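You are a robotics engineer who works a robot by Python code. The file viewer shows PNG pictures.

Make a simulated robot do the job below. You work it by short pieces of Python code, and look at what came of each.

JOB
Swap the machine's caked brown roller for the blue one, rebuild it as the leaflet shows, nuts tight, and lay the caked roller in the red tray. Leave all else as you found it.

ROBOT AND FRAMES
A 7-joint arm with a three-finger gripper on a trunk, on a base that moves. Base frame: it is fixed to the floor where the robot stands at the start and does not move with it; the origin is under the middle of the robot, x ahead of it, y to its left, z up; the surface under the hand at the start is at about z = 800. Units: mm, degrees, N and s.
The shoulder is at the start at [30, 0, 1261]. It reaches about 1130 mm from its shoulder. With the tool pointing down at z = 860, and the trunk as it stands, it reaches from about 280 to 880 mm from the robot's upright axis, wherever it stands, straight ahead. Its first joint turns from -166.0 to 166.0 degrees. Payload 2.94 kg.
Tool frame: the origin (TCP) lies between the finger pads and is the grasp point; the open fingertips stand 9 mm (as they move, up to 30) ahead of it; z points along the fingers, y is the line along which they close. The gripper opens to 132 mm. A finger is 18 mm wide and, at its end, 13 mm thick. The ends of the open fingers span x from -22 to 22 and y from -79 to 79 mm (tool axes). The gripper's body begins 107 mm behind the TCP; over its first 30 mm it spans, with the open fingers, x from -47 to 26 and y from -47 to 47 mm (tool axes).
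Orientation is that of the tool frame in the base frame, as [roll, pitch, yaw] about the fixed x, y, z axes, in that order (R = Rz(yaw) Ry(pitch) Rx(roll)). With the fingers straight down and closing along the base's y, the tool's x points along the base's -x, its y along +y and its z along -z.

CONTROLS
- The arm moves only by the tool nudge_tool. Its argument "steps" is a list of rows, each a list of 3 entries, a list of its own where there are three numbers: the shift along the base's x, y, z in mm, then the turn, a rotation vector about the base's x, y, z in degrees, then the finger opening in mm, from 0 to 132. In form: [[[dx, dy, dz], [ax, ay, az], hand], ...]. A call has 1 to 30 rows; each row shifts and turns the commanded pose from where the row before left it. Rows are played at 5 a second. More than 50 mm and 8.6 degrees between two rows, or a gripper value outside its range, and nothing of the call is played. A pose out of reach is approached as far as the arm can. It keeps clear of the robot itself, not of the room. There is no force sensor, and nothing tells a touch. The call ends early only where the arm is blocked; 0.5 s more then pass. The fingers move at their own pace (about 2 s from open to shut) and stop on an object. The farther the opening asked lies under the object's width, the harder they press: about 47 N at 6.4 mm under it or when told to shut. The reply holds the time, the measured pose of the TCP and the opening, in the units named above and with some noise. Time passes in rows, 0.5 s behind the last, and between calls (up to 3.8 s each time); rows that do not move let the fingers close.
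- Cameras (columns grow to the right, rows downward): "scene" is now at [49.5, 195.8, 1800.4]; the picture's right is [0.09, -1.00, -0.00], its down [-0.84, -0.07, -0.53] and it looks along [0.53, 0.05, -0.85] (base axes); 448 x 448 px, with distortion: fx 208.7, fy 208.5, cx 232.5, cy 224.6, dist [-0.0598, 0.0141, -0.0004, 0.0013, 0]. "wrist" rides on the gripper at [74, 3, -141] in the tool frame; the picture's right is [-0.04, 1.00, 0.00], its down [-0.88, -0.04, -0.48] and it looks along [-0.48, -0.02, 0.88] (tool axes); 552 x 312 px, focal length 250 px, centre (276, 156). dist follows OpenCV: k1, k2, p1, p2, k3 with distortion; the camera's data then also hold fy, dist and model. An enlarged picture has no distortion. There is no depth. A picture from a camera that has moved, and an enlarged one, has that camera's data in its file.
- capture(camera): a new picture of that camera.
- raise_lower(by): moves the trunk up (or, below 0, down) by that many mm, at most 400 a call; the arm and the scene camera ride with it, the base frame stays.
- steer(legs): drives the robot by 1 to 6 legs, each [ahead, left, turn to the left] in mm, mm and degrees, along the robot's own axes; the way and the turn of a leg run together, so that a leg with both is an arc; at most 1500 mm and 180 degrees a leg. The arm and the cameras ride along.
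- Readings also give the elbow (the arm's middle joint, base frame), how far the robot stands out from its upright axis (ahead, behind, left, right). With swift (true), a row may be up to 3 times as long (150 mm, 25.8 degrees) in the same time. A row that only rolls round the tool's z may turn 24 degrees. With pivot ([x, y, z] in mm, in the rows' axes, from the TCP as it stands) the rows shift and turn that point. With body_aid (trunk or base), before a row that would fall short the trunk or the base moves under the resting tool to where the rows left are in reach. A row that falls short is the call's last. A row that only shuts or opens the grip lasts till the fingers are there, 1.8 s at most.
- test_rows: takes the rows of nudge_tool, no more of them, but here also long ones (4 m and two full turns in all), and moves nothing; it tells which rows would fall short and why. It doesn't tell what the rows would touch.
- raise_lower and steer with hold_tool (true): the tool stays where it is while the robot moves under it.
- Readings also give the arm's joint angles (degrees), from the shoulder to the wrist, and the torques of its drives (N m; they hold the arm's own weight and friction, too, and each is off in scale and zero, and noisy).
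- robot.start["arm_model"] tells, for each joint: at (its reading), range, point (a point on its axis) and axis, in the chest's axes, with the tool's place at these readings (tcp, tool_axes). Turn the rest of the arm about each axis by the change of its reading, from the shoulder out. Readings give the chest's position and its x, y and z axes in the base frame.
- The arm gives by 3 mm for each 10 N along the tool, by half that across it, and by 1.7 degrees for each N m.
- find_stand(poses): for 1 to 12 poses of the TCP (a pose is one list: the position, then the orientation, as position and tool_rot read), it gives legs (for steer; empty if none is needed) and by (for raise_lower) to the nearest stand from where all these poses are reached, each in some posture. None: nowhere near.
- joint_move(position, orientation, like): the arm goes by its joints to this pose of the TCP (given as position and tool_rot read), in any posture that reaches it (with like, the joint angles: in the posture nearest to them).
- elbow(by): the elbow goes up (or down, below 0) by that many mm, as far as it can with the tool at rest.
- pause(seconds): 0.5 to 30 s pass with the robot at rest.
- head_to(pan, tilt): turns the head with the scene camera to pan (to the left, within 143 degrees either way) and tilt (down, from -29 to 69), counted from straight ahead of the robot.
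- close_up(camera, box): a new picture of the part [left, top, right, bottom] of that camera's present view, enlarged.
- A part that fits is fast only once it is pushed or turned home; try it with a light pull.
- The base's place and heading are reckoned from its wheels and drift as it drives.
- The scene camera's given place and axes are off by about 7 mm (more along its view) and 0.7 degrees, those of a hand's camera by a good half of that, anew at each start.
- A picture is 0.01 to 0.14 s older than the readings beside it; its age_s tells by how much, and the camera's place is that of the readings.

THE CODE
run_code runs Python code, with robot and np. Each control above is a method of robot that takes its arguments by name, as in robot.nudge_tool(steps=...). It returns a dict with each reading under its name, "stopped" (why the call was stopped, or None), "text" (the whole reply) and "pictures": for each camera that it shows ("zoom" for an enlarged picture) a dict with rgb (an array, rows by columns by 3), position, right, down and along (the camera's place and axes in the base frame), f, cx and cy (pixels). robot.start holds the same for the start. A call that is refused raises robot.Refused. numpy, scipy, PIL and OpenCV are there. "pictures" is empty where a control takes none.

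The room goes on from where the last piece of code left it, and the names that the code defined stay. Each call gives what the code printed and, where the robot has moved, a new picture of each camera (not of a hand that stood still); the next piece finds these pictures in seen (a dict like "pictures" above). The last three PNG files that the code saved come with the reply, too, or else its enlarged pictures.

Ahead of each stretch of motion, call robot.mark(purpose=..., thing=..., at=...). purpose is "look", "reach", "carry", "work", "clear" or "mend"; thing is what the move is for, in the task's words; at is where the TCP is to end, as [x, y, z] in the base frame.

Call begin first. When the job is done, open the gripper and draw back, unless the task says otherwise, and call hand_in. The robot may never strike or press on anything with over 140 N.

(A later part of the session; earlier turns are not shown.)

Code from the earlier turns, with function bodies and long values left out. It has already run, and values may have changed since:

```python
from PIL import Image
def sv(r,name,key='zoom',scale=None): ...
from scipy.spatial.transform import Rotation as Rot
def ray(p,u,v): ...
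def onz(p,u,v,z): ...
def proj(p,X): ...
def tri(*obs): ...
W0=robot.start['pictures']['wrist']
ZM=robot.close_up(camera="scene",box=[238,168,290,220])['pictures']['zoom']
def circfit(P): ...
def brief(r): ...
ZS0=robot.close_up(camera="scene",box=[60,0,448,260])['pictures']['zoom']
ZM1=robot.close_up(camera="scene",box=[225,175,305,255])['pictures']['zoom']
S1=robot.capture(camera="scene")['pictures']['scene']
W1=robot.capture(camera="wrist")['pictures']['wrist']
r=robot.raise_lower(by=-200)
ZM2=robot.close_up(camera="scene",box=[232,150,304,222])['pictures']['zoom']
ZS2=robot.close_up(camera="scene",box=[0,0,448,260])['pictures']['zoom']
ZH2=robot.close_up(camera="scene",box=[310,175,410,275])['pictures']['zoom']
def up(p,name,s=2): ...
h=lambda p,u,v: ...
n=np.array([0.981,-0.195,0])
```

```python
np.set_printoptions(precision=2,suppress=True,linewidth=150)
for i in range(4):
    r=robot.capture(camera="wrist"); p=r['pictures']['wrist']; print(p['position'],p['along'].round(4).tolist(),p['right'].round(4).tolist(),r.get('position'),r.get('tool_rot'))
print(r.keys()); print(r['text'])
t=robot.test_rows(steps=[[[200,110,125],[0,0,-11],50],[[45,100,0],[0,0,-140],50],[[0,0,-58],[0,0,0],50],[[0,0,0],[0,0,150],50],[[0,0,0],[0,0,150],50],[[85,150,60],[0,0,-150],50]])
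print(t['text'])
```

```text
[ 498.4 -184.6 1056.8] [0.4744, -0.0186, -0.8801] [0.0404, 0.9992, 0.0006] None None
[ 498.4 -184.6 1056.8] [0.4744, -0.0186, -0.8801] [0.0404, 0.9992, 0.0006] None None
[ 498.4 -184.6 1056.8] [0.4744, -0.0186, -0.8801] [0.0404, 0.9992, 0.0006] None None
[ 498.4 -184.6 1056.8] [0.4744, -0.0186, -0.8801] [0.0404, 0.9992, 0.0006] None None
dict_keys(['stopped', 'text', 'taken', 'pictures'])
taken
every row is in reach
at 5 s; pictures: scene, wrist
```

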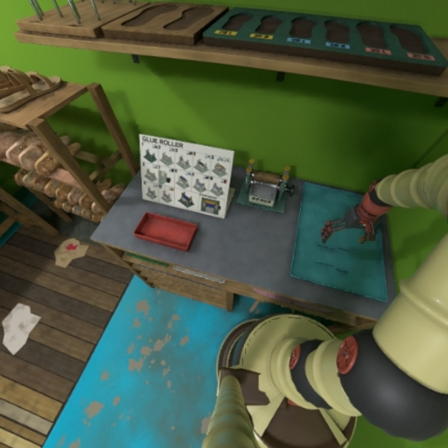

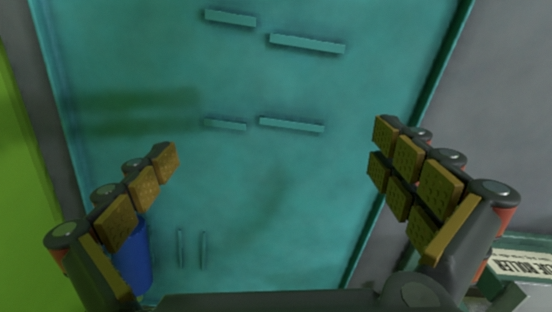

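```python
from scipy.interpolate import CubicSpline
LOG=[]
cmd=np.array([572.3,-186.2,915.0,0.2,132.0])   # x,y,z,psi(=yaw-180),opening : commanded
def Rpsi(psi): return Rot.from_euler('xyz',[180,0,180+psi],degrees=True).as_matrix()
def play(T,show=True):
    """T: list of absolute targets [x,y,z,psi,open] one per row"""
    global cmd
    T=[np.array(t,float) for t in T]; r=None
    for i in range(0,len(T),30):
        rows=[];c=cmd.copy()
        for t in T[i:i+30]:
            d=t-c; rows.append([[float(x) for x in d[:3]],[0.0,0.0,float(d[3])],float(np.clip(t[4],0,132))]); c=t
        r=robot.nudge_tool(steps=rows)
        cmd=c.copy(); LOG.append((cmd.copy(),r))
        if r['stopped']:
            print('STOPPED',r['text']); raise RuntimeError(r['stopped'])
    if show: rep(r)
    return r
def rep(r):
    p=np.array(r['position']);ro=r['tool_rot']
    print('t',r['time_s'],'pos',p,'err',(p-cmd[:3]).round(1),'rot',ro,'psi err',round((ro[2]-180-cmd[3]+180)%360-180,1),'w',r['gripper_width'],'\n   q',r['joint angles'],'tau',r['joint torques'],'elbow',r['elbow'])
def path(wps,v=40.,w=8.0,blend=25.,vend=None,acc=14.):
    """rounded polyline through wps ([x,y,z,psi,open]) from cmd; v mm/row, w deg/row; eased at both ends"""
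    P=[cmd.copy()]+[np.array(p,float) for p in wps]
    pts=[P[0]]
    for i in range(1,len(P)-1):
        a,b,c=P[i-1],P[i],P[i+1]
        la=np.linalg.norm((b-a)[:3]);lc=np.linalg.norm((c-b)[:3])
        bl=blend[i-1] if np.ndim(blend) else blend
        fa=min(.5,bl/max(la,1e-6));fc=min(.5,bl/max(lc,1e-6))
        p0=b+(a-b)*fa;p2=b+(c-b)*fc
        for s in np.linspace(0,1,12): pts.append((1-s)**2*p0+2*s*(1-s)*b+s*s*p2)
    pts.append(P[-1]);pts=np.array(pts)
    d=np.diff(pts,axis=0)
    seg=np.maximum(np.linalg.norm(d[:,:3],axis=1),np.abs(d[:,3])*v/w)+1e-9
    s=np.r_[0,np.cumsum(seg)];L=s[-1]
    ve=acc*.5 if vend is None else vend
    n=1
    while True:
        k=np.arange(n);sp=np.minimum(v,np.minimum(acc*(k+.8),ve+acc*(n-1-k)))
        if sp.sum()>=L: break
        n+=1
    ss=np.cumsum(sp)*L/sp.sum()
    return [np.array([np.interp(x,s,pts[:,j]) for j in range(5)]) for x in ss]
def go(*wps,**k): return play(path(wps,**k))
def wcap(): return robot.capture(camera="wrist")['pictures']['wrist']
def wz(box): return robot.close_up(camera="wrist",box=[int(b) for b in box])['pictures']['zoom']
def sz(box): return robot.close_up(camera="scene",box=[int(b) for b in box])['pictures']['zoom']
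robot.mark(purpose="reach",thing="front right nut",at=[817,27,982])
r=go([640,-150,1020,-5,90],[775,-70,1035,-11,50],blend=60)
print(r.keys(), r['pictures'].keys())
A1=wcap(); up(A1,'a.png')
```

```text
t 9.2 pos [ 776.3  -68.  1035.3] err [1.3 2.  0.3] rot [179.9, 0.0, 169.1] psi err 0.1 w 49.8 
   q [6.3, 19.4, 15.6, 78.3, 0.0, 66.4, 4.6] tau [0.8, -28.01, -25.23, -15.35, -0.24, 0.29, -0.22] elbow [375.8, -27.3, 1432.3]
dict_keys(['stopped', 'text', 'time_s', 'position', 'tool_rot', 'gripper_width', 'joint angles', 'joint torques', 'elbow', "joints allow a turn about the tool's z of", 'trunk travel left (down, up)', 'robot x, y, heading', 'stands out', 'chest position', 'chest axes', 'head pan, tilt', 'pictures']) dict_keys([])
at 9 s; pictures: scene, wrist, a.png
```

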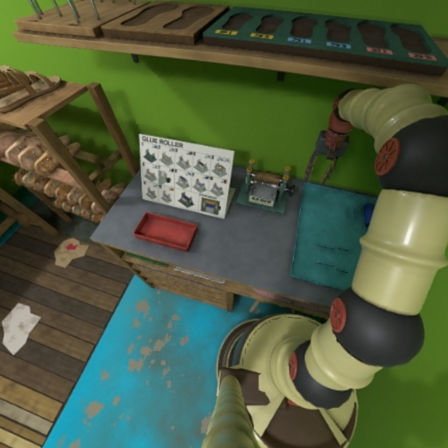

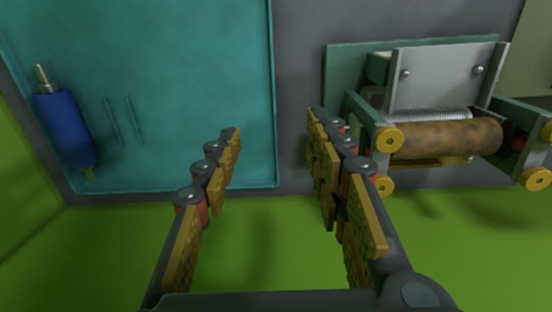

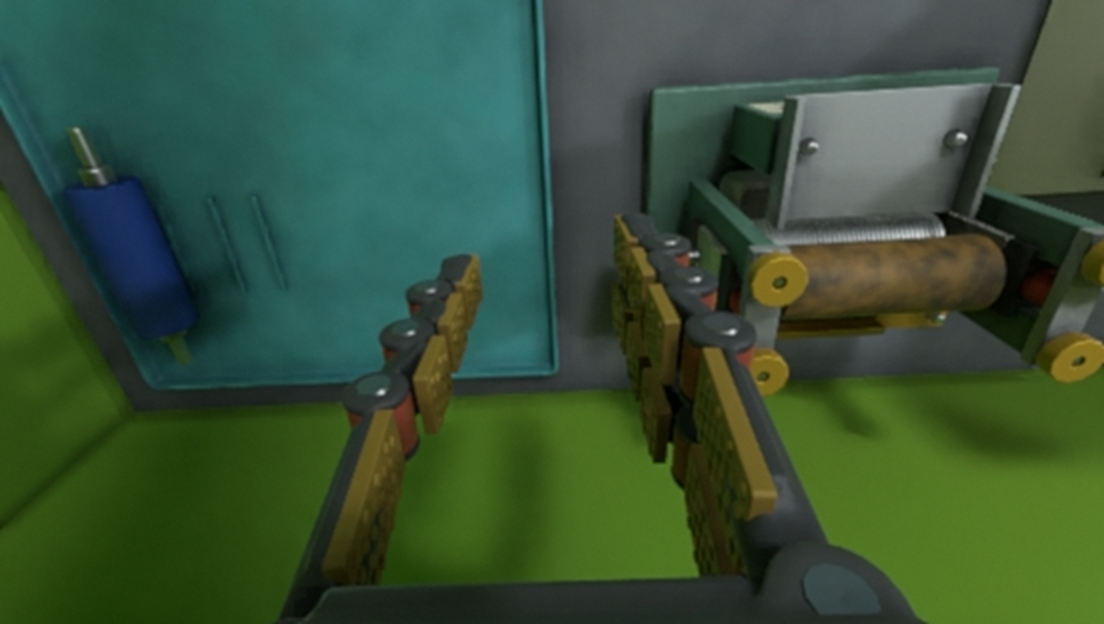

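```python
print(LOG[-1][1]['text'])
A1a=wz([300,85,440,215]); up(A1a,'a.png')
A1b=wz([450,90,552,200]); up(A1b,'b.png')
SH1=sz([285,130,360,205]); up(SH1,'c.png')
```

```text
time_s: 9.2
position: [776.3, -68.0, 1035.3]
tool_rot: [179.9, 0.0, 169.1]
gripper_width: 49.8
joint angles: [6.3, 19.4, 15.6, 78.3, 0.0, 66.4, 4.6]
joint torques: [0.8, -28.01, -25.23, -15.35, -0.24, 0.29, -0.22]
elbow: [375.8, -27.3, 1432.3]
joints allow a turn about the tool's z of: [160.0, -170.0]
trunk travel left (down, up): [-125.0, 415.0]
robot x, y, heading: [109.4, -0.9, 0.2]
stands out: [715.0, 286.0, 279.0, 270.0]
chest position: [115.1, 0.2, 1060.9]
chest axes: [[1.0, 0.002, -0.005], [-0.002, 1.0, -0.0004], [0.005, 0.0005, 1.0]]
head pan, tilt: [5.0, 57.8]
at 9 s; pictures: a.png, b.png, c.png
```

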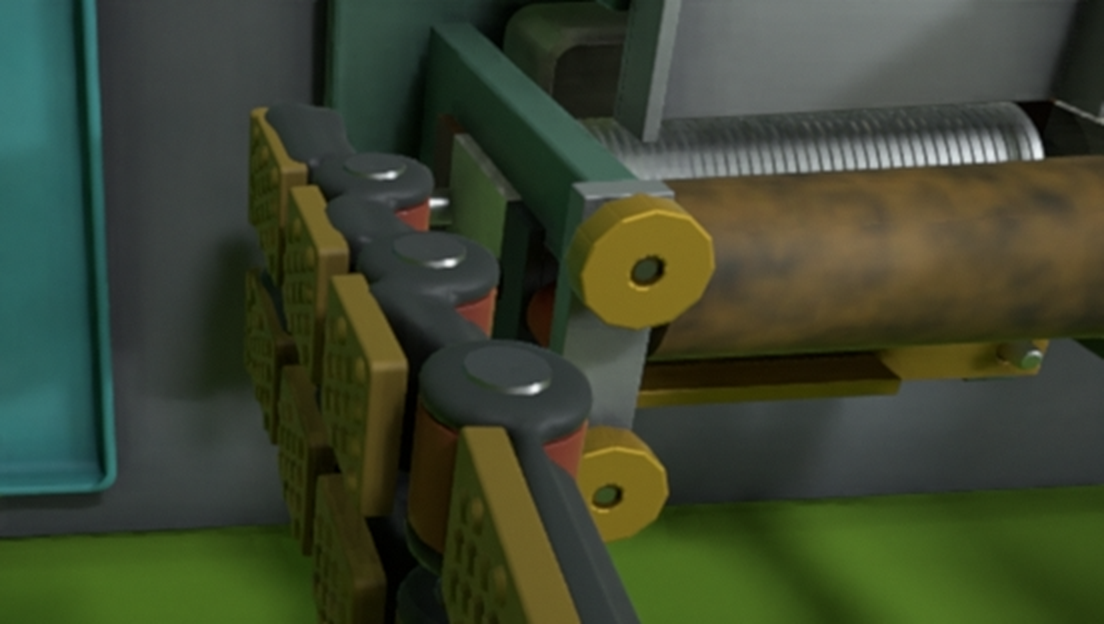

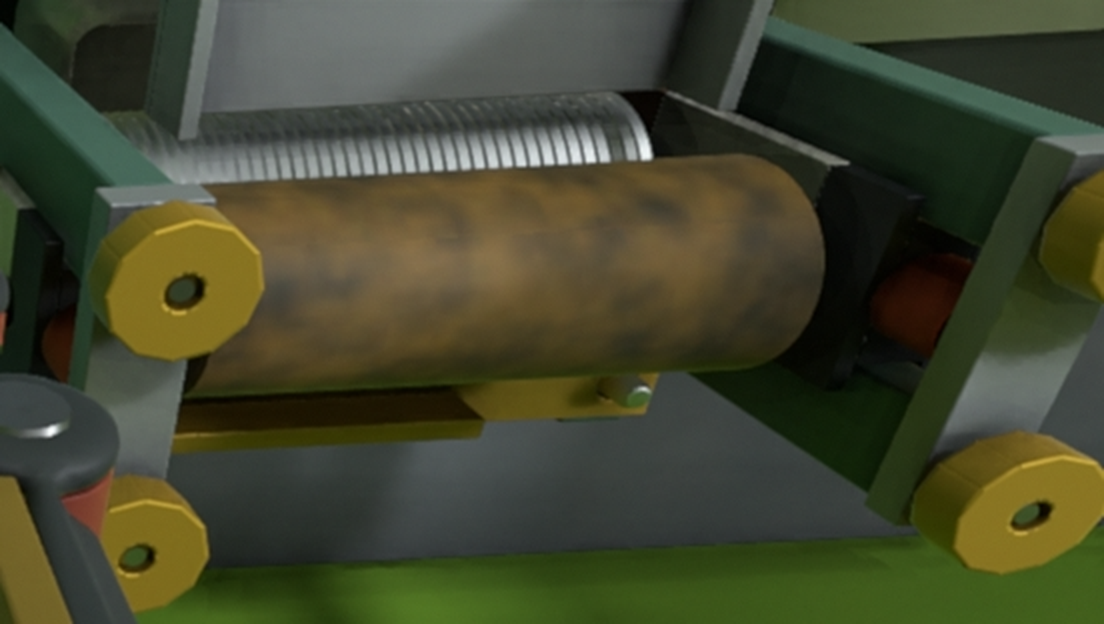

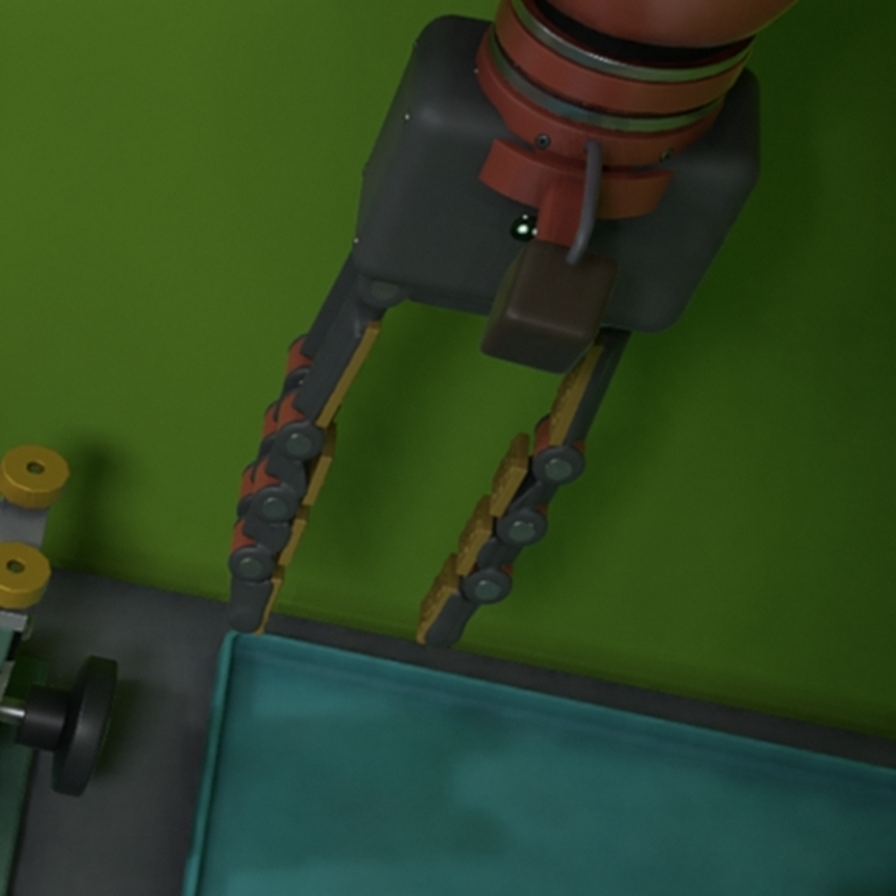

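```python
def Rrd(r): return Rot.from_euler('xyz',r['tool_rot'],degrees=True).as_matrix()
def camR(p): return np.c_[p['right'],p['down'],p['along']]
samples=[(robot.start,W0),(LOG[-1][1],A1)]
for r_,p in samples:
    R=Rrd(r_); print(R.T@(p['position']-np.array(r_['position'])), (R.T@camR(p)).round(4).tolist())
CT=np.array([73.8,2.6,-141.0]); CR=Rrd(robot.start).T@camR(W0)
def tool_of(p):
    R=camR(p)@CR.T; return p['position']-R@CT, R
def intool(p):
    q=dict(p); q['position']=CT.copy(); q['right'],q['down'],q['along']=CR.T; return q
def onplane(p,u,v,ax,val):
    o,d=ray(p,u,v); return o+d*(val-o[ax])/d[ax]
FZ=wz([215,95,335,165]); up(FZ,'a.png')
q=intool(A1a)
print('R near tip',onplane(q,251/2,110/2,1,24.9),onplane(q,251/2,110/2,0,22))
q=intool(A1)
print('L near tip',onplane(q,478/2,256/2,1,-24.9),onplane(q,478/2,256/2,0,9))
t,R=tool_of(A1)
for n,(u,v) in dict(R=(263,633),L=(420,641)).items():
    o,d=ray(SH1,u/2,v/2);o=R.T@(o-t);d=R.T@d; xx=22 if n=='R' else 9
    print(n,o+d*(xx-o[0])/d[0])
print('FR',tri(h(ZM2,666,335),h(A1a,648,269),h(A1b,184,291)))
print('BR',tri(h(ZM2,688,230),h(A1a,607,495),h(W1,803,526)))
print('BL',tri(h(ZM2,247,142),h(A1b,1031,515),h(W1,977,543)))
print('BR w',tri(h(A1a,607,495),h(W1,803,526)),'BL w',tri(h(A1b,1031,515),h(W1,977,543)))
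```

```text
[  73.44    3.03 -140.77] [[-0.0448, -0.8782, -0.4763], [0.999, -0.0395, -0.021], [-0.0005, -0.4767, 0.8791]]
[  75.48    1.91 -141.8 ] [[-0.0417, -0.8792, -0.4746], [0.9991, -0.035, -0.023], [0.0035, -0.4752, 0.8799]]
R near tip [11.18 24.9  53.11] [22.   21.05 19.56]
L near tip [ 11.65 -24.9   15.04] [  9.   -26.07  21.7 ]
R [22.   17.94 37.66]
L [  9.   -34.54  39.77]
FR (array([822.5 ,  27.89, 962.09]), [4.12, 2.03, 2.1])
BR (array([873.27,  17.16, 963.06]), [3.18, 3.37, 0.31])
BL (array([902.07, 174.48, 963.45]), [1.21, 1.74, 0.55])
BR w (array([883.5 ,  22.14, 955.09]), [0.22, 0.22]) BL w (array([910.08, 182.22, 957.23]), [0.58, 0.58])
at 9 s; pictures: a.png
```

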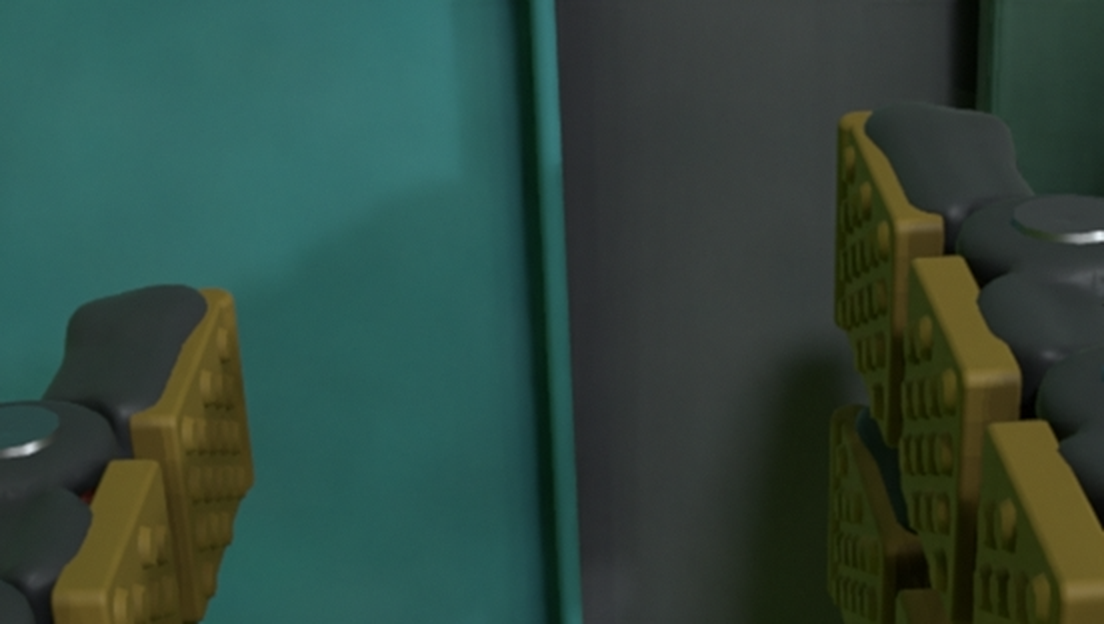

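```python
robot.mark(purpose="reach",thing="front right nut",at=[826,30,975])
r=go([826,30,1025,-90,42])
A2=wcap(); A2r=r
A2a=wz([186,60,366,200]); up(A2a,'a.png'); up(A2,'b.png')
SH2=sz([245,125,320,200]); up(SH2,'c.png')
```

```text
t 12.2 pos [ 824.8   30.8 1025.4] err [-1.2  0.8  0.4] rot [-179.9, 0.1, 89.8] psi err -0.2 w 43.0 
   q [-2.4, 26.9, 13.8, 69.8, 0.0, 69.3, 92.6] tau [1.21, -31.7, -26.61, -15.63, -0.29, 0.18, -0.2] elbow [417.5, 10.9, 1406.3]
at 12 s; pictures: scene, wrist, a.png, b.png, c.png
```

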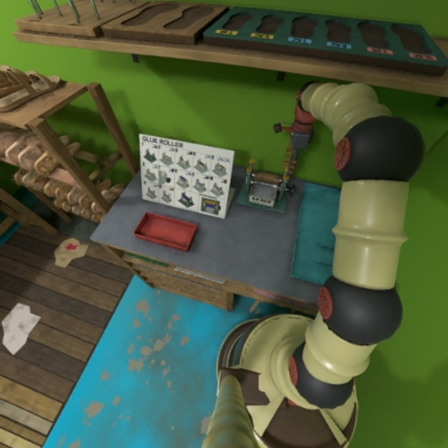

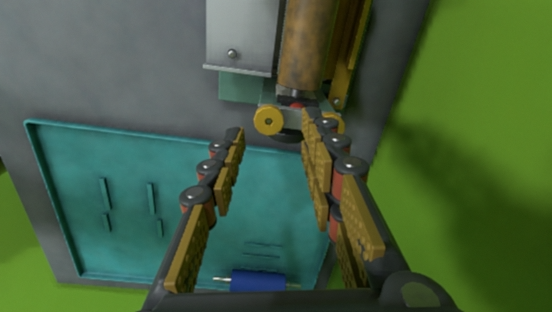

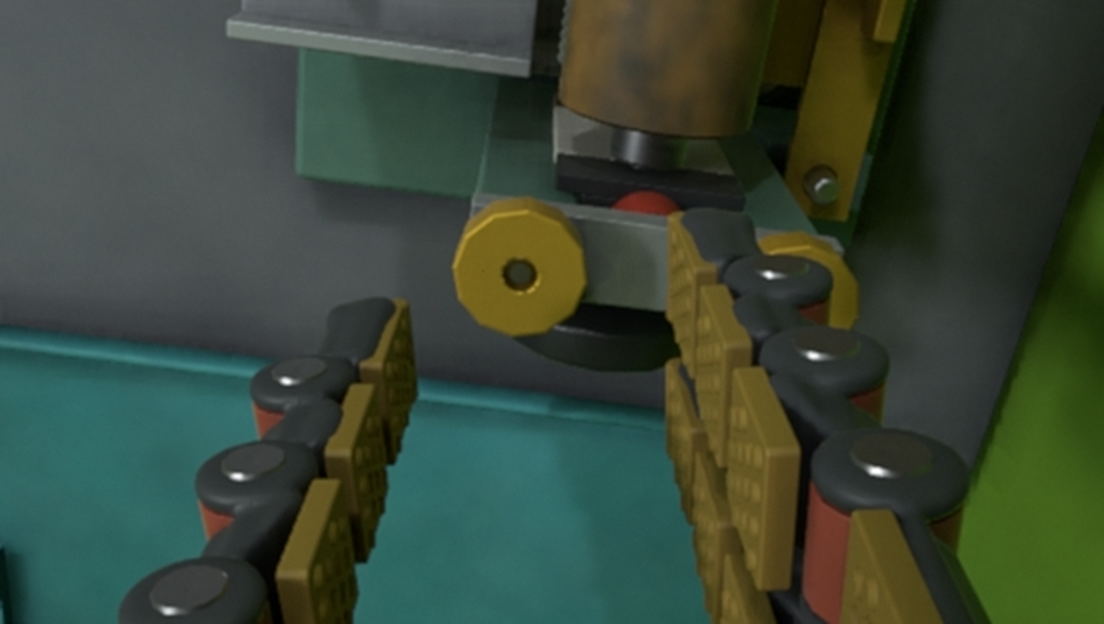

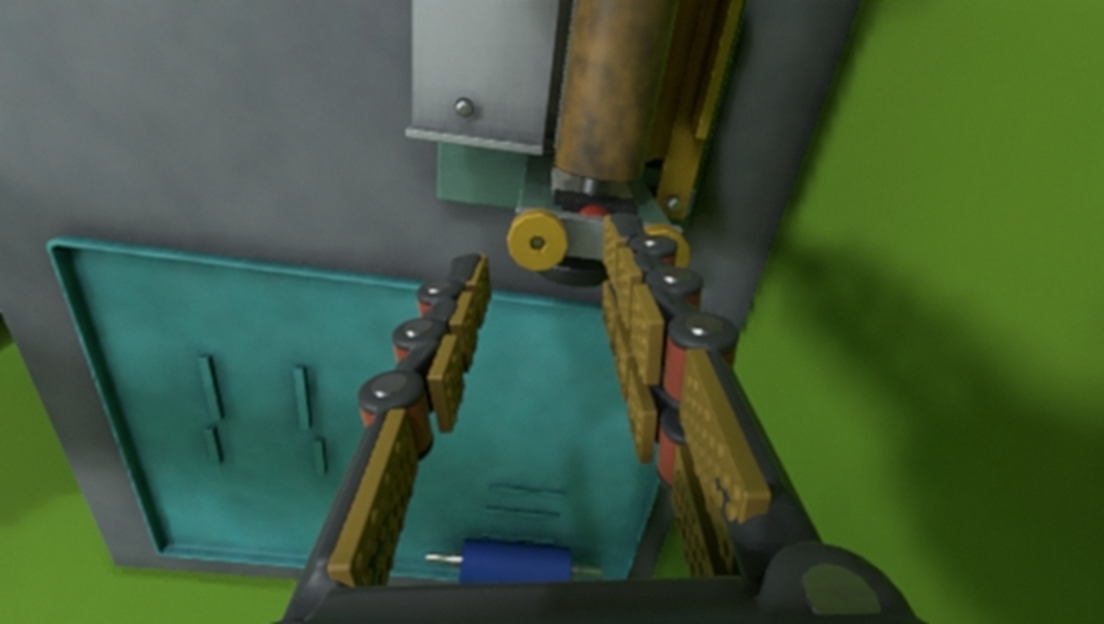

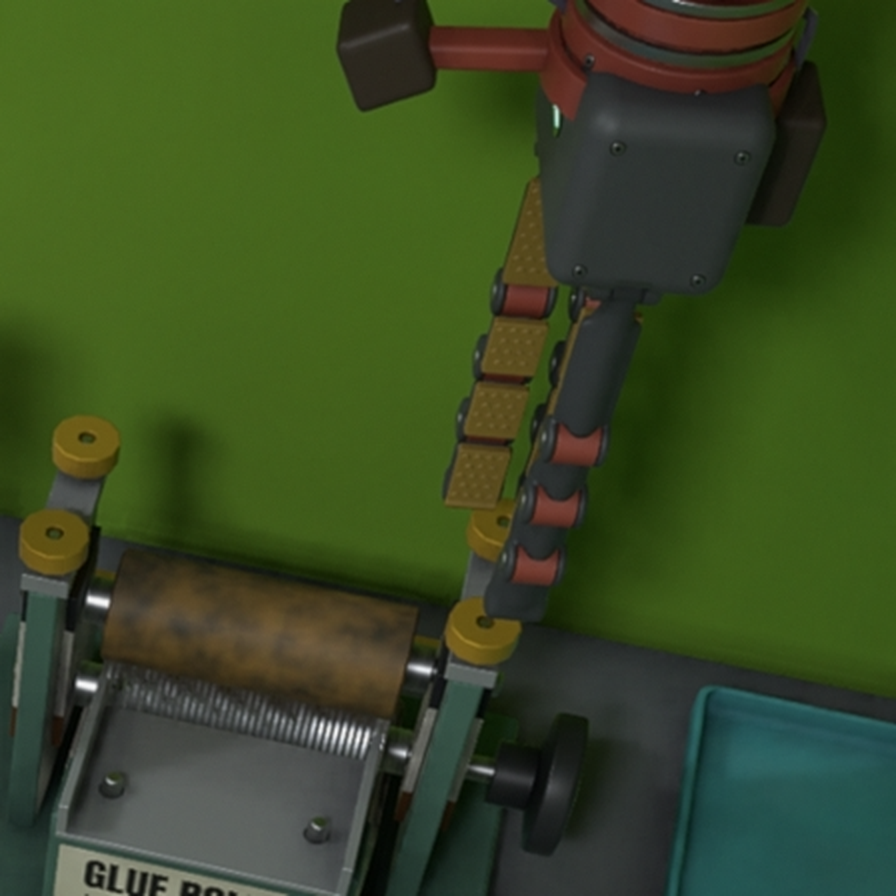

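```python
print('FR',tri(h(A1a,648,269),h(A2a,520,274)))
print('pin R',tri(h(A1,809,147),h(A2,463,106)))
r=go([826,31,1008,-165,42])
A3=wcap(); A3r=r
A3a=wz([186,40,366,180]); up(A3a,'a.png'); up(A3,'b.png')
SH3=sz([245,125,320,200]); up(SH3,'c.png')
print(r["joints allow a turn about the tool's z of"])
```

```text
FR (array([819.81,  28.9 , 966.73]), [2.28, 2.28])
pin R (array([782.69,  76.03, 889.84]), [3.0, 3.0])
t 14.8 pos [ 824.9   31.2 1009.1] err [-1.1  0.2  1.1] rot [180.0, 0.1, 15.0] psi err 0.0 w 43.0 
   q [-2.5, 27.0, 14.9, 70.5, 0.0, 67.4, 167.6] tau [0.95, -31.03, -26.25, -15.66, -0.38, 0.24, -0.27] elbow [420.9, 13.4, 1402.6]
[0.0, -340.0]
at 15 s; pictures: scene, wrist, a.png, b.png, c.png
```

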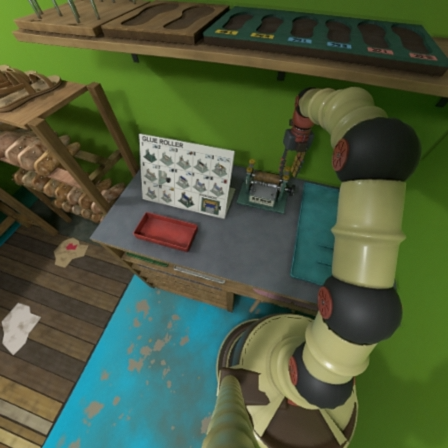

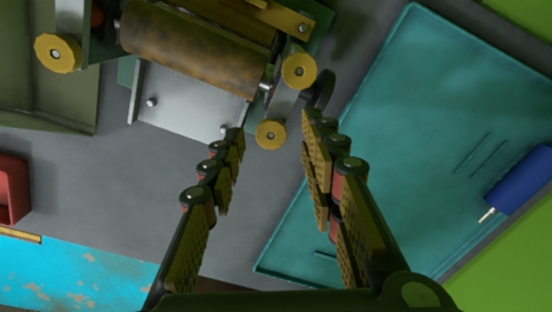

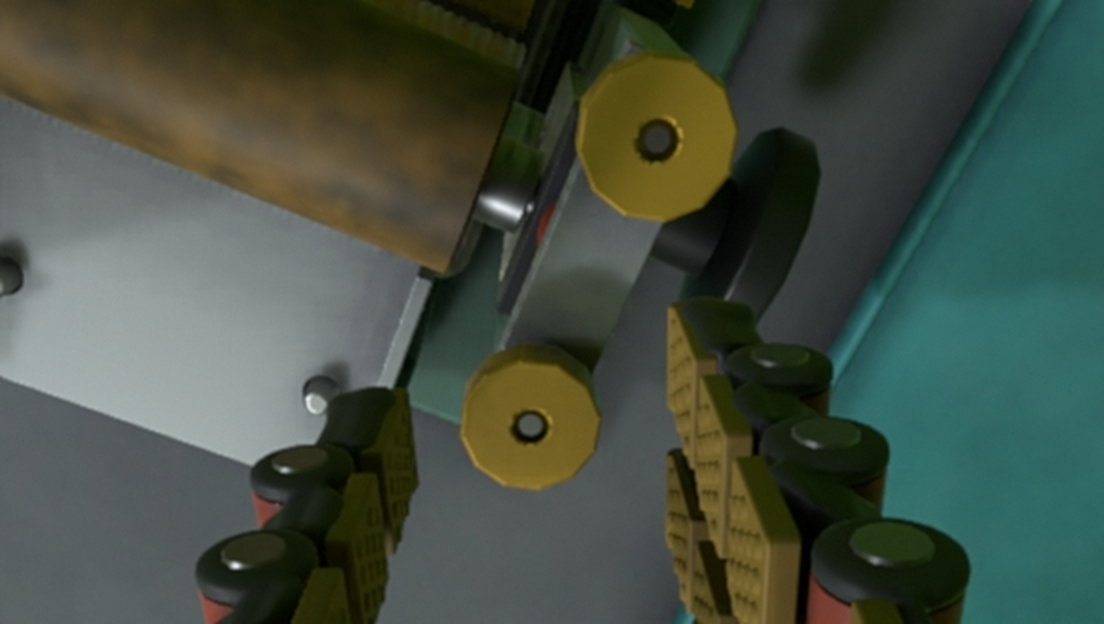

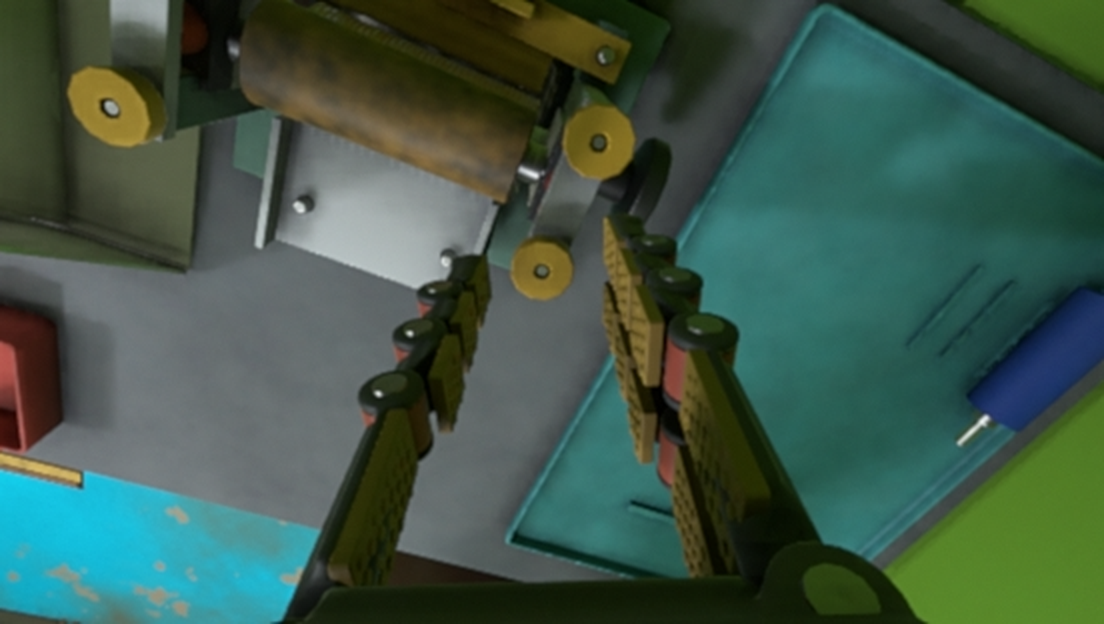

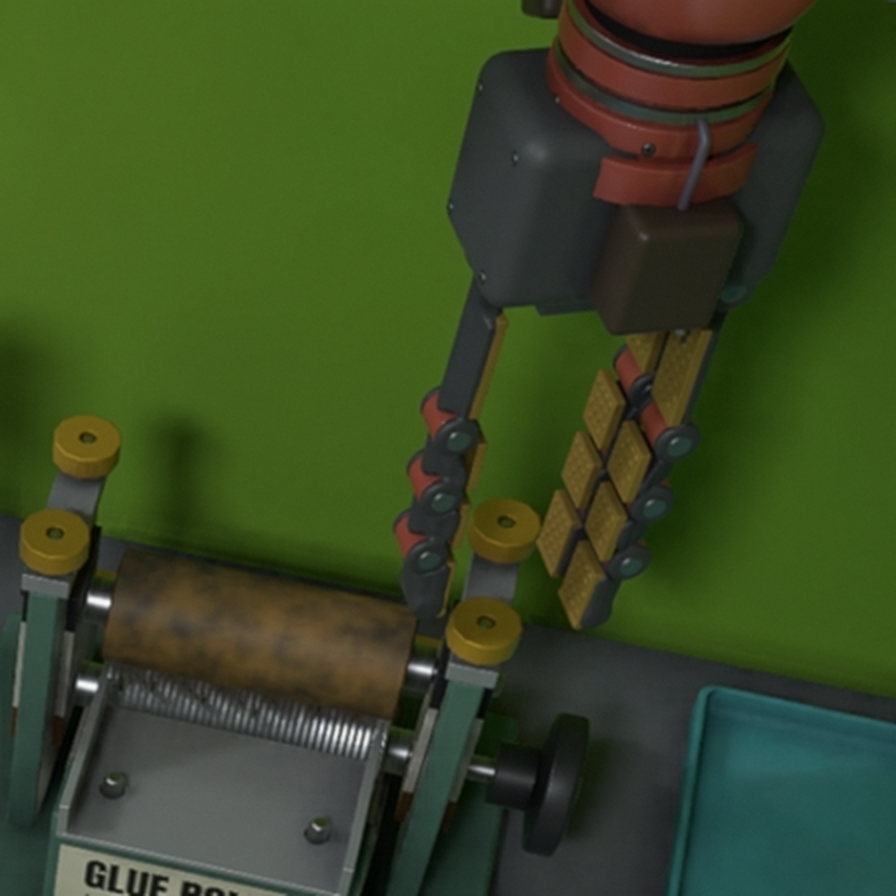

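```python
from scipy.optimize import least_squares
A3b=wz([20,20,110,90]); A3c=wz([255,5,345,75])
OBS=[] # (view, cam, pic, name, u, v, sigma in px of pic)
def add(view,cam,p,sig,**pts):
    for n,(u,v) in pts.items(): OBS.append((view,cam,p,n,(u+.5)/2-.5,(v+.5)/2-.5,sig))
add('A1','w',A1a,.8,FR=(648,269),BR=(607,495))
add('A1','w',A1b,.8,FR=(184,291),BR=(136,557),BL=(1031,515),spL=(639,397))
add('A1','w',A1,.8,mFL=(555,374),mFR=(155,388),rN=(74,131),fpR=(812,147),fpL=(961,138))
add('A2','w',A2a,.8,FR=(520,274),spR=(826,190))
add('A2','w',A2,.8,mNL=(52,243),mNR=(161,551),fpR=(463,108),rN=(427,559))
add('A3','w',A3a,.8,FR=(530,426),BR=(657,140),fpR=(315,403))
add('A3','w',A3,.8,FL=(111,107),spR=(607,57),fpL=(301,206),mFL=(824,8),mNL=(510,541),rN=(960,443))
add('W1','w',W1,.8,mFL=(631,466),mFR=(322,433),rN=(358,270),BR=(803,526),BL=(977,543),FL=(1009,498))
add('S2','s',ZM2,.8,FR=(666,335),BR=(688,230),BL=(247,142),FL=(213,242),fpL=(276,499),fpR=(492,548))
add('S2','s',ZS2,1.,mFL=(603,391),mNL=(578,568),mNR=(767,617))
def corr(p,c):
    q=dict(p);R=camR(p);R2=R@Rot.from_rotvec(np.radians(c[3:6])).as_matrix()
    q['position']=p['position']+R@c[:3];q['right'],q['down'],q['along']=R2.T;return q
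def BA(OBS,verbose=True,extra=None):
    names=sorted({o[3] for o in OBS});views=sorted({o[0] for o in OBS})
    X0=[tri(*[(o[2],o[4],o[5]) for o in OBS if o[3]==n])[0] for n in names]
    def unpack(x):
        return x[:6],x[6:12],dict(zip(views,x[12:12+6*len(views)].reshape(-1,6))),dict(zip(names,x[12+6*len(views):].reshape(-1,3)))
    def f(x):
        cw,cs,V,X=unpack(x);res=[]
        for v,c,p,n,u,vv,s in OBS:
            q=corr(p,(cw if c=='w' else cs)+V[v]);res+=list((proj(q,X[n])-[u,vv])/s)
        res+=list(cw/[3,3,4,.4,.4,.4])+list(cs/[5,5,8,.7,.7,.7])
        for v in views: res+=list(V[v]/[.4,.4,.4,.06,.06,.06])
        if extra: res+=list(extra(cw,cs,V,X))
        return np.array(res)
    s=least_squares(f,np.r_[np.zeros(12+6*len(views)),np.ravel(X0)],loss='soft_l1',f_scale=2.)
    cw,cs,V,X=unpack(s.x);sd=np.sqrt(np.diag(np.linalg.inv(s.jac.T@s.jac)));sw,ss,_,SX=unpack(sd)
    if verbose:
        print('cw',cw,sw);print('cs',cs,ss)
        for v in views: print(v,V[v])
        for n in names: print(n,X[n],SX[n])
        print([(o[0],o[3],s.fun[2*i:2*i+2].round(1).tolist()) for i,o in enumerate(OBS) if np.abs(s.fun[2*i:2*i+2]).max()>1.3])
    return cw,cs,V,X
flat=lambda cw,cs,V,X:[(X[a][2]-X['FR'][2])/.3 for a in ('FL','BL','BR')]+[(X[a][2]-X['mFL'][2])/1. for a in ('mNL','mNR','mFR')]
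cw,cs,V,X=BA(OBS,extra=flat)
for a,b in [('FR','BR'),('FL','BL'),('FR','FL'),('BR','BL')]:
    d=X[b]-X[a];print(a,b,np.linalg.norm(d),np.degrees(np.arctan2(d[1],d[0])))
for nm,p,r_ in [('A2',A2,A2r),('A3',A3,A3r)]: print(nm,tool_of(p)[0],r_['position'])
up(A3b,'a.png');up(A3c,'b.png')
```

```text
Traceback (most recent call last):
  File "code16", line 42, in <module>
    cw,cs,V,X=BA(OBS,extra=flat)
              ~~^^^^^^^^^^^^^^^^
  File "code16", line 22, in BA
    X0=[tri(*[(o[2],o[4],o[5]) for o in OBS if o[3]==n])[0] for n in names]
        ~~~^^^^^^^^^^^^^^^^^^^^^^^^^^^^^^^^^^^^^^^^^^^^^
  File "code4", line 25, in tri
    X=np.linalg.solve(A,b)
numpy.linalg.LinAlgError: Singular matrix
at 15 s; pictures: 049_zoom.png, 050_zoom.png
```

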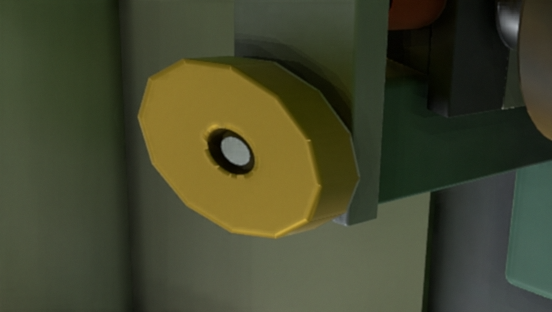

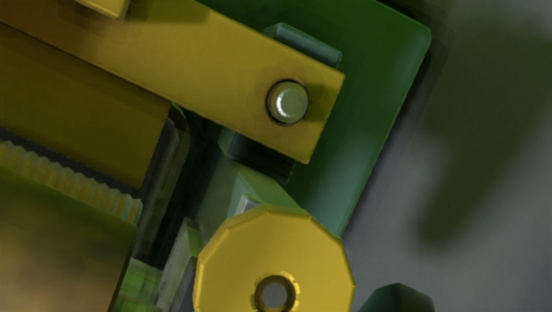

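```python
OBS=[o for o in OBS if o[3]!='spL' and not (o[0]=='A3' and o[3]=='FL')]
OBS.append(('A3','w',A3b,'FL',230,150,1.))
cw,cs,V,X=BA(OBS,extra=flat)
for a,b in [('FR','BR'),('FL','BL'),('FR','FL'),('BR','BL')]:
    d=X[b]-X[a];print(a,b,np.linalg.norm(d),np.degrees(np.arctan2(d[1],d[0])))
for nm,p,r_ in [('A2',A2,A2r),('A3',A3,A3r)]: print(nm,tool_of(p)[0],r_['position'])
# fingertips with corrected camera
def tq(p): return corr(intool(p),cw)
q=tq(A3a)
print('R near tip',onplane(q,669/2,306/2,0,22),'R far tip',onplane(q,667/2,455/2,0,-4),'L near',onplane(q,407/2,389/2,0,9),'L far',onplane(q,418/2,478/2,0,-9))
t,R=tool_of(A3);q=corr(SH3,cs)
for n,(u,v),xx,yy in [('dbl near',(580,628),-22,21.5),('dbl far',(553,573),4,21.5),('thumb',(446,616),-9,-21.5)]:
    o,d=ray(q,u/2,v/2);o=R.T@(o-t);d=R.T@d
    print(n,o+d*(xx-o[0])/d[0])
t,R=tool_of(A2);q=corr(SH2,cs)
for n,(u,v) in [('dbl outer',(445,504)),('dbl inner',(497,508))]:
    o,d=ray(q,u/2,v/2);o=R.T@(o-t);d=R.T@d
    print(n,o+d*(21.5-o[1])/d[1])
```

```text
cw [ 1.33 -3.98 -3.94 -0.35  0.33  0.11] [0.64 2.15 3.6  0.13 0.11 0.19]
cs [-1.36  1.75 -1.62  0.17 -0.1  -0.9 ] [4.32 4.4  5.29 0.29 0.27 0.23]
A1 [ 0.16 -0.22  0.07  0.03  0.01  0.03]
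A2 [-0.18  0.33 -0.02 -0.03 -0.03 -0.03]
A3 [ 0.02 -0.36  0.08  0.03  0.01  0.01]
S2 [-0.01  0.01 -0.    0.   -0.   -0.01]
W1 [ 0.03  0.18 -0.17 -0.04  0.02 -0.01]
BL [902.12 182.04 965.57] [1.12 1.3  4.36]
BR [873.79  23.21 965.49] [0.54 0.51 4.36]
FL [848.52 191.25 965.54] [0.95 1.29 4.34]
FR [820.31  32.78 965.53] [0.44 0.47 4.34]
fpL [796.8  159.46 892.13] [1.01 1.17 4.6 ]
fpR [782.39  80.47 891.78] [0.7  0.74 4.57]
mFL [ 952.3  -104.97  812.12] [1.23 1.21 4.98]
mFR [ 885.18 -462.04  812.01] [2.37 2.61 5.01]
mNL [447.33  -9.76 811.64] [2.86 1.81 5.05]
mNR [ 379.69 -365.25  812.  ] [3.28 3.71 5.06]
rN [ 676.84 -368.93  827.57] [1.5  2.   4.76]
spR [900.34  18.06 873.38] [0.86 0.98 5.56]
[('A1', 'mFL', [0.3, -1.4]), ('W1', 'mFL', [-1.6, -0.3]), ('W1', 'FL', [1.4, 1.1]), ('S2', 'mNL', [0.4, -1.6])]
FR BR 54.33555092399607 -10.14567820853417
FL BL 54.386737872143065 -9.748838704024243
FR FL 160.96309728130745 79.90628360449286
BR BL 161.33976644861949 79.88844418288949
A2 [ 824.94   31.52 1025.66] [824.8, 30.8, 1025.4]
A3 [ 824.57   31.5  1009.77] [824.9, 31.2, 1009.1]
R near tip [22.   21.44 29.45] R far tip [-4.   21.2  28.72] L near [  9.   -22.09  31.36] L far [ -9.   -22.34  33.97]
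dbl near [-22.    24.4   33.31]
dbl far [ 4.   22.24 31.26]
thumb [ -9.   -21.27  33.23]
dbl outer [21.17 21.5  30.04]
dbl inner [ 2.63 21.5  30.02]
at 15 s; pictures: none, as the robot has not moved
```

```python
def C(p,view=None,cam='w'):
    return corr(p,(cw if cam=='w' else cs)+(V[view] if view else 0))
AX=np.radians(-10.1); ex=np.array([np.cos(AX),np.sin(AX),0]); ey=np.array([-np.sin(AX),np.cos(AX),0]); ez=np.array([0,0,1.])
O=(X['FR']+X['BR']+X['FL']+X['BL'])/4; O[2]=0; print('O',O)
def M(P): d=np.array(P)-O; return np.array([d@ex,d@ey,d[2]])
def Wd(a,b,z): return O+a*ex+b*ey+z*ez
def mpl(p,u,v,ax,val,s=2):
    o,d=ray(p,(u+.5)/s-.5,(v+.5)/s-.5);o=M(o);d=np.array([d@ex,d@ey,d[2]]);return o+d*(val-o[ax])/d[ax]
for n in ('FR','BR','FL','BL'): print(n,M(X[n]))
q=C(A3a,'A3')
print('nut FR',[np.linalg.norm(mpl(q,u,v,2,965.5)-M(X['FR'])).round(2) for u,v in [(461,425),(601,423),(537,490),(503,484),(591,457)]])
q=C(A3b,'A3')
a=mpl(q,320,187,2,965.5,1); print('FL vertex',a,np.linalg.norm(a-M(X['FL'])),'bottom',mpl(q,358,178,1,a[1],1))
q=C(A1b,'A1')
print('L bar: inner face', [mpl(q,u,v,1,72.5) for u,v in [(1035,139),(1074,153),(867,498),(905,525)]])
q=C(A1a,'A1')
print('R bar front face',[mpl(q,u,v,0,-36) for u,v in [(574,183),(663,181),(584,197),(674,195)]])
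q=C(A2a,'A2')
print('R bar top z955',[mpl(q,u,v,2,955) for u,v in [(474,209),(586,221),(664,228),(584,303),(664,310),(840,253)]])
print('R bar inner face',[mpl(q,u,v,1,-72.5) for u,v in [(474,193),(474,209),(836,239),(840,253)]])
q=C(A3a,'A3')
print('R bar top z955',[mpl(q,u,v,2,955) for u,v in [(508,345),(582,175),(660,228),(596,366)]])
```

```text
O [861.18 107.32   0.  ]
FR [-27.17 -80.55 965.53]
BR [ 27.16 -80.6  965.49]
FL [-27.19  80.41 965.54]
BL [ 27.2   80.74 965.57]
nut FR [np.float64(12.53), np.float64(13.02), np.float64(13.38), np.float64(13.07), np.float64(13.02)]
FL vertex [-27.71  67.53 965.5 ] 12.892277512770198 bottom [-27.6   67.53 956.54]
L bar: inner face [array([-37.29,  72.5 , 944.18]), array([-37.3 ,  72.5 , 951.27]), array([ 37.16,  72.5 , 944.41]), array([ 37.4 ,  72.5 , 953.41])]
R bar front face [array([-36.  , -87.44, 940.67]), array([-36.  , -69.44, 942.16]), array([-36.  , -88.11, 948.46]), array([-36.  , -70.39, 949.88])]
R bar top z955 [array([-37.52, -72.12, 955.  ]), array([-15.28, -71.66, 955.  ]), array([  0.32, -71.06, 955.  ]), array([-13.13, -89.  , 955.  ]), array([  3.48, -88.38, 955.  ]), array([ 36.4 , -71.58, 955.  ])]
R bar inner face [array([-38.15, -72.5 , 943.43]), array([-37.55, -72.5 , 953.84]), array([ 38.58, -72.5 , 943.09]), array([ 37.32, -72.5 , 952.14])]
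R bar top z955 [array([-18.02, -72.37, 955.  ]), array([ 15.57, -72.8 , 955.  ]), array([ 12.47, -89.15, 955.  ]), array([-15.55, -89.15, 955.  ])]
at 15 s; pictures: none, as the robot has not moved
```

```python
OFF=np.array([-1.1,0.5,0.8])   # measured minus commanded near the machine
def at(P,psi,w): P=np.array(P,float)-OFF; return [P[0],P[1],P[2],psi,w]
def grip(w,n=1):
    c=cmd.copy();c[4]=w;return play([c]*n)
NUT={n:X[n].copy() for n in ('FR','BR','FL','BL')}
robot.mark(purpose="reach",thing="front right nut",at=[820.3,32.8,987.5])
r=go(at([820.3,32.8,1000],-165,38),at([820.3,32.8,987.5],-165,36),blend=5,v=12,acc=6,vend=3)
B1=wz([186,90,366,200]); up(B1,'a.png')
SB=sz([255,150,310,205]); up(SB,'b.png')
q=C(B1); print('tool',tool_of(wcap())[0],'nut px',proj(q,NUT['FR'])*2)
```

```text
t 16.1 pos [821.2  33.1 986.4] err [-0.2  0.8 -0.3] rot [179.7, -0.1, 14.9] psi err -0.1 w 36.1 
   q [-2.7, 26.6, 16.4, 72.2, -0.2, 64.4, 168.0] tau [1.02, -31.11, -26.36, -15.89, -0.3, 0.25, -0.29] elbow [422.9, 13.7, 1396.1]
tool [822.42  33.59 987.01] nut px [540.26 315.04]
at 16 s; pictures: scene, wrist, a.png, b.png
```

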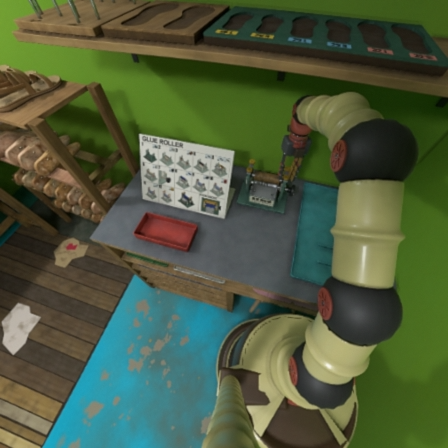

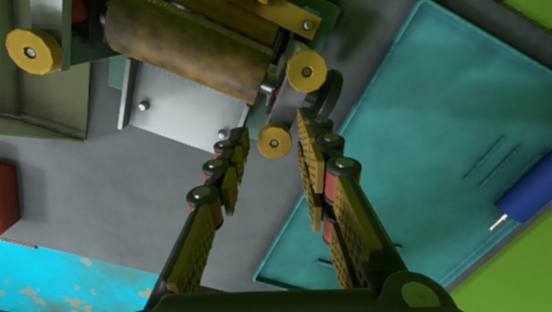

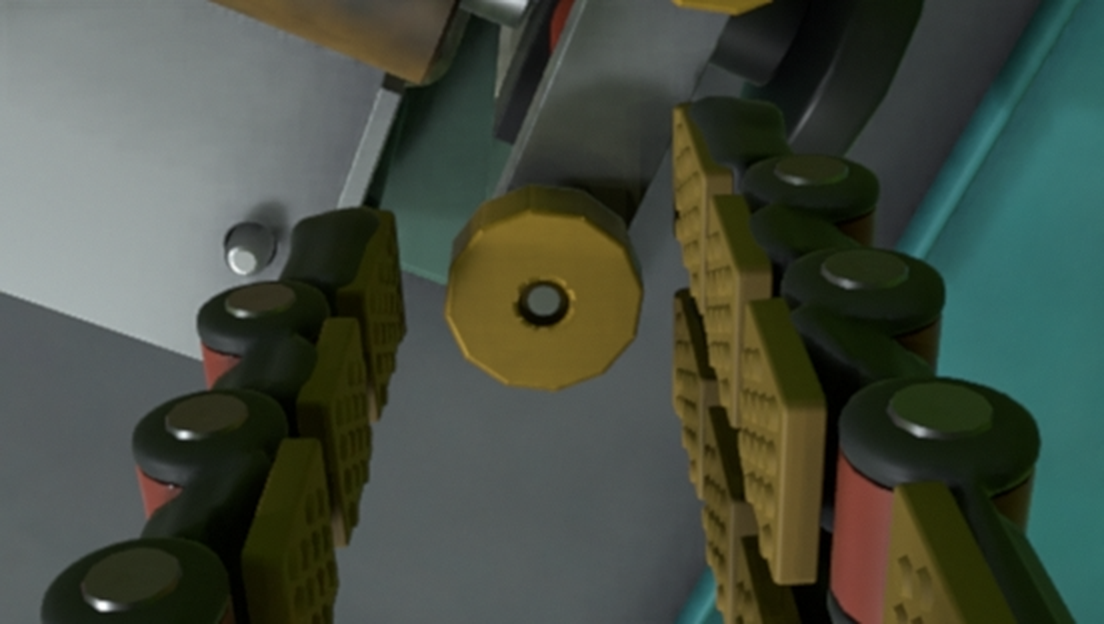

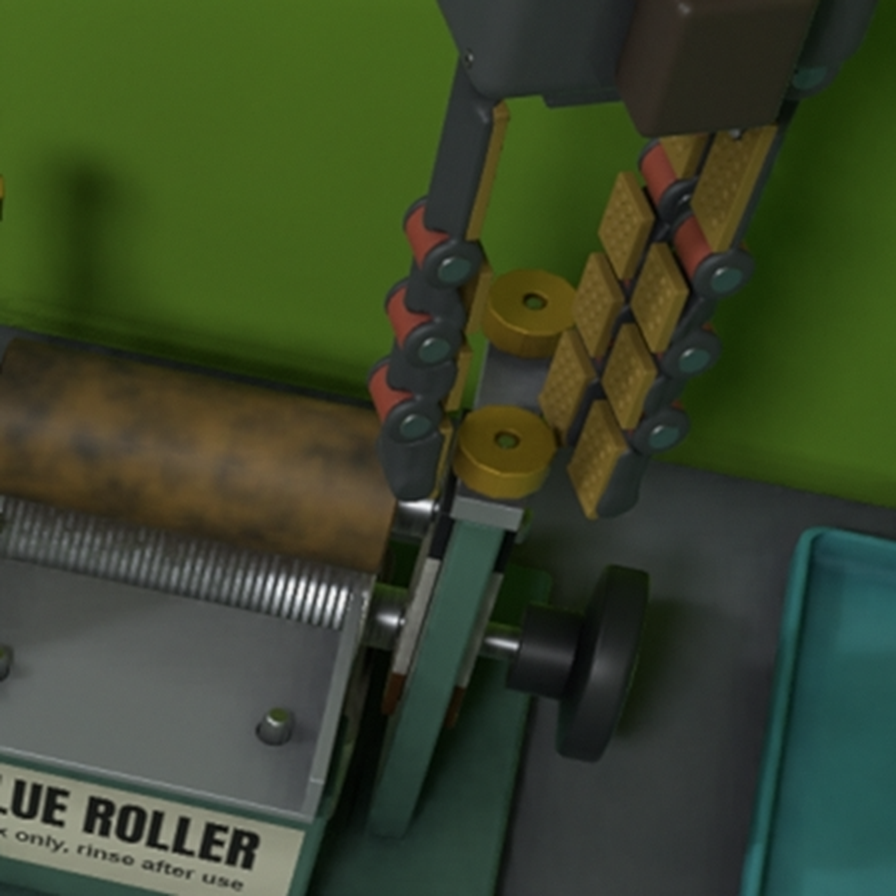

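```python
def tpl(p,u,v,ax,val,s=2): return onplane(tq(p),(u+.5)/s-.5,(v+.5)/s-.5,ax,val)
print('nut in tool',tpl(B1,544,303,2,21.5),'width',tpl(B1,445,312,2,21.5),tpl(B1,643,293,2,21.5))
print('tips',tpl(B1,673,107,0,22),tpl(B1,673,293,0,-4),tpl(B1,395,211,0,9),tpl(B1,406,330,0,-9))
q=C(SB,'S2','s'); print('FR px scene',proj(q,NUT['FR'])*2)
t=np.array([821.2,33.1,986.6]);R=Rpsi(-165)
for P in [(-22,18,30),(4,18,30),(22,18,30),(-9,-18,30)]: print(P,proj(q,t+R@np.array(P))*2)
```

```text
nut in tool [-0.57  0.62 21.5 ] width [ -1.25 -12.17  21.5 ] [ 0.26 13.34 21.5 ]
tips [22.   17.89 29.68] [-4.   17.84 29.97] [  9.   -18.52  31.29] [ -9.   -18.83  32.19]
FR px scene [505.06 438.67]
(-22, 18, 30) [586.41 513.14]
(4, 18, 30) [556.61 442.4 ]
(22, 18, 30) [536.51 394.68]
(-9, -18, 30) [440.45 492.48]
at 16 s; pictures: none, as the robot has not moved
```

```python
def roll(to,step=22.,first=8.,last=10.):
    d=to-cmd[3];n=1
    while True:
        k=np.arange(n);sp=np.minimum(step,np.minimum(first*(k+1),last*(n-k)))
        if sp.sum()>=abs(d): break
        n+=1
    T=[]
    for s in np.cumsum(sp)/sp.sum():
        c=cmd.copy();c[3]+=d*s;T.append(c)
    return T
robot.mark(purpose="work",thing="front right nut",at=[820.3,32.8,987.5])
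r=grip(16)
B2=wz([186,90,366,200]); up(B2,'a.png')
r=play(roll(-120,step=12,first=4))
B3=wz([186,90,366,200]); up(B3,'b.png')
SB=sz([232,150,304,222]); up(SB,'c.png')
```

```text
t 17.6 pos [822.5  33.6 986.6] err [ 1.1  1.3 -0.1] rot [179.8, -0.1, 15.0] psi err 0.0 w 23.9 
   q [-2.7, 26.6, 16.3, 72.2, -0.2, 64.4, 167.9] tau [-0.43, -32.5, -26.35, -14.91, 0.55, 0.8, -0.24] elbow [422.8, 15.6, 1398.2]
t 19.0 pos [820.9  33.5 987.2] err [-0.5  1.2  0.5] rot [179.8, -0.1, 59.9] psi err -0.1 w 23.9 
   q [-2.6, 26.4, 16.6, 72.2, 0.1, 64.2, 122.9] tau [1.25, -30.24, -25.12, -14.0, -0.19, 0.93, -0.23] elbow [423.9, 11.8, 1398.9]
at 19 s; pictures: scene, wrist, a.png, b.png, c.png
```

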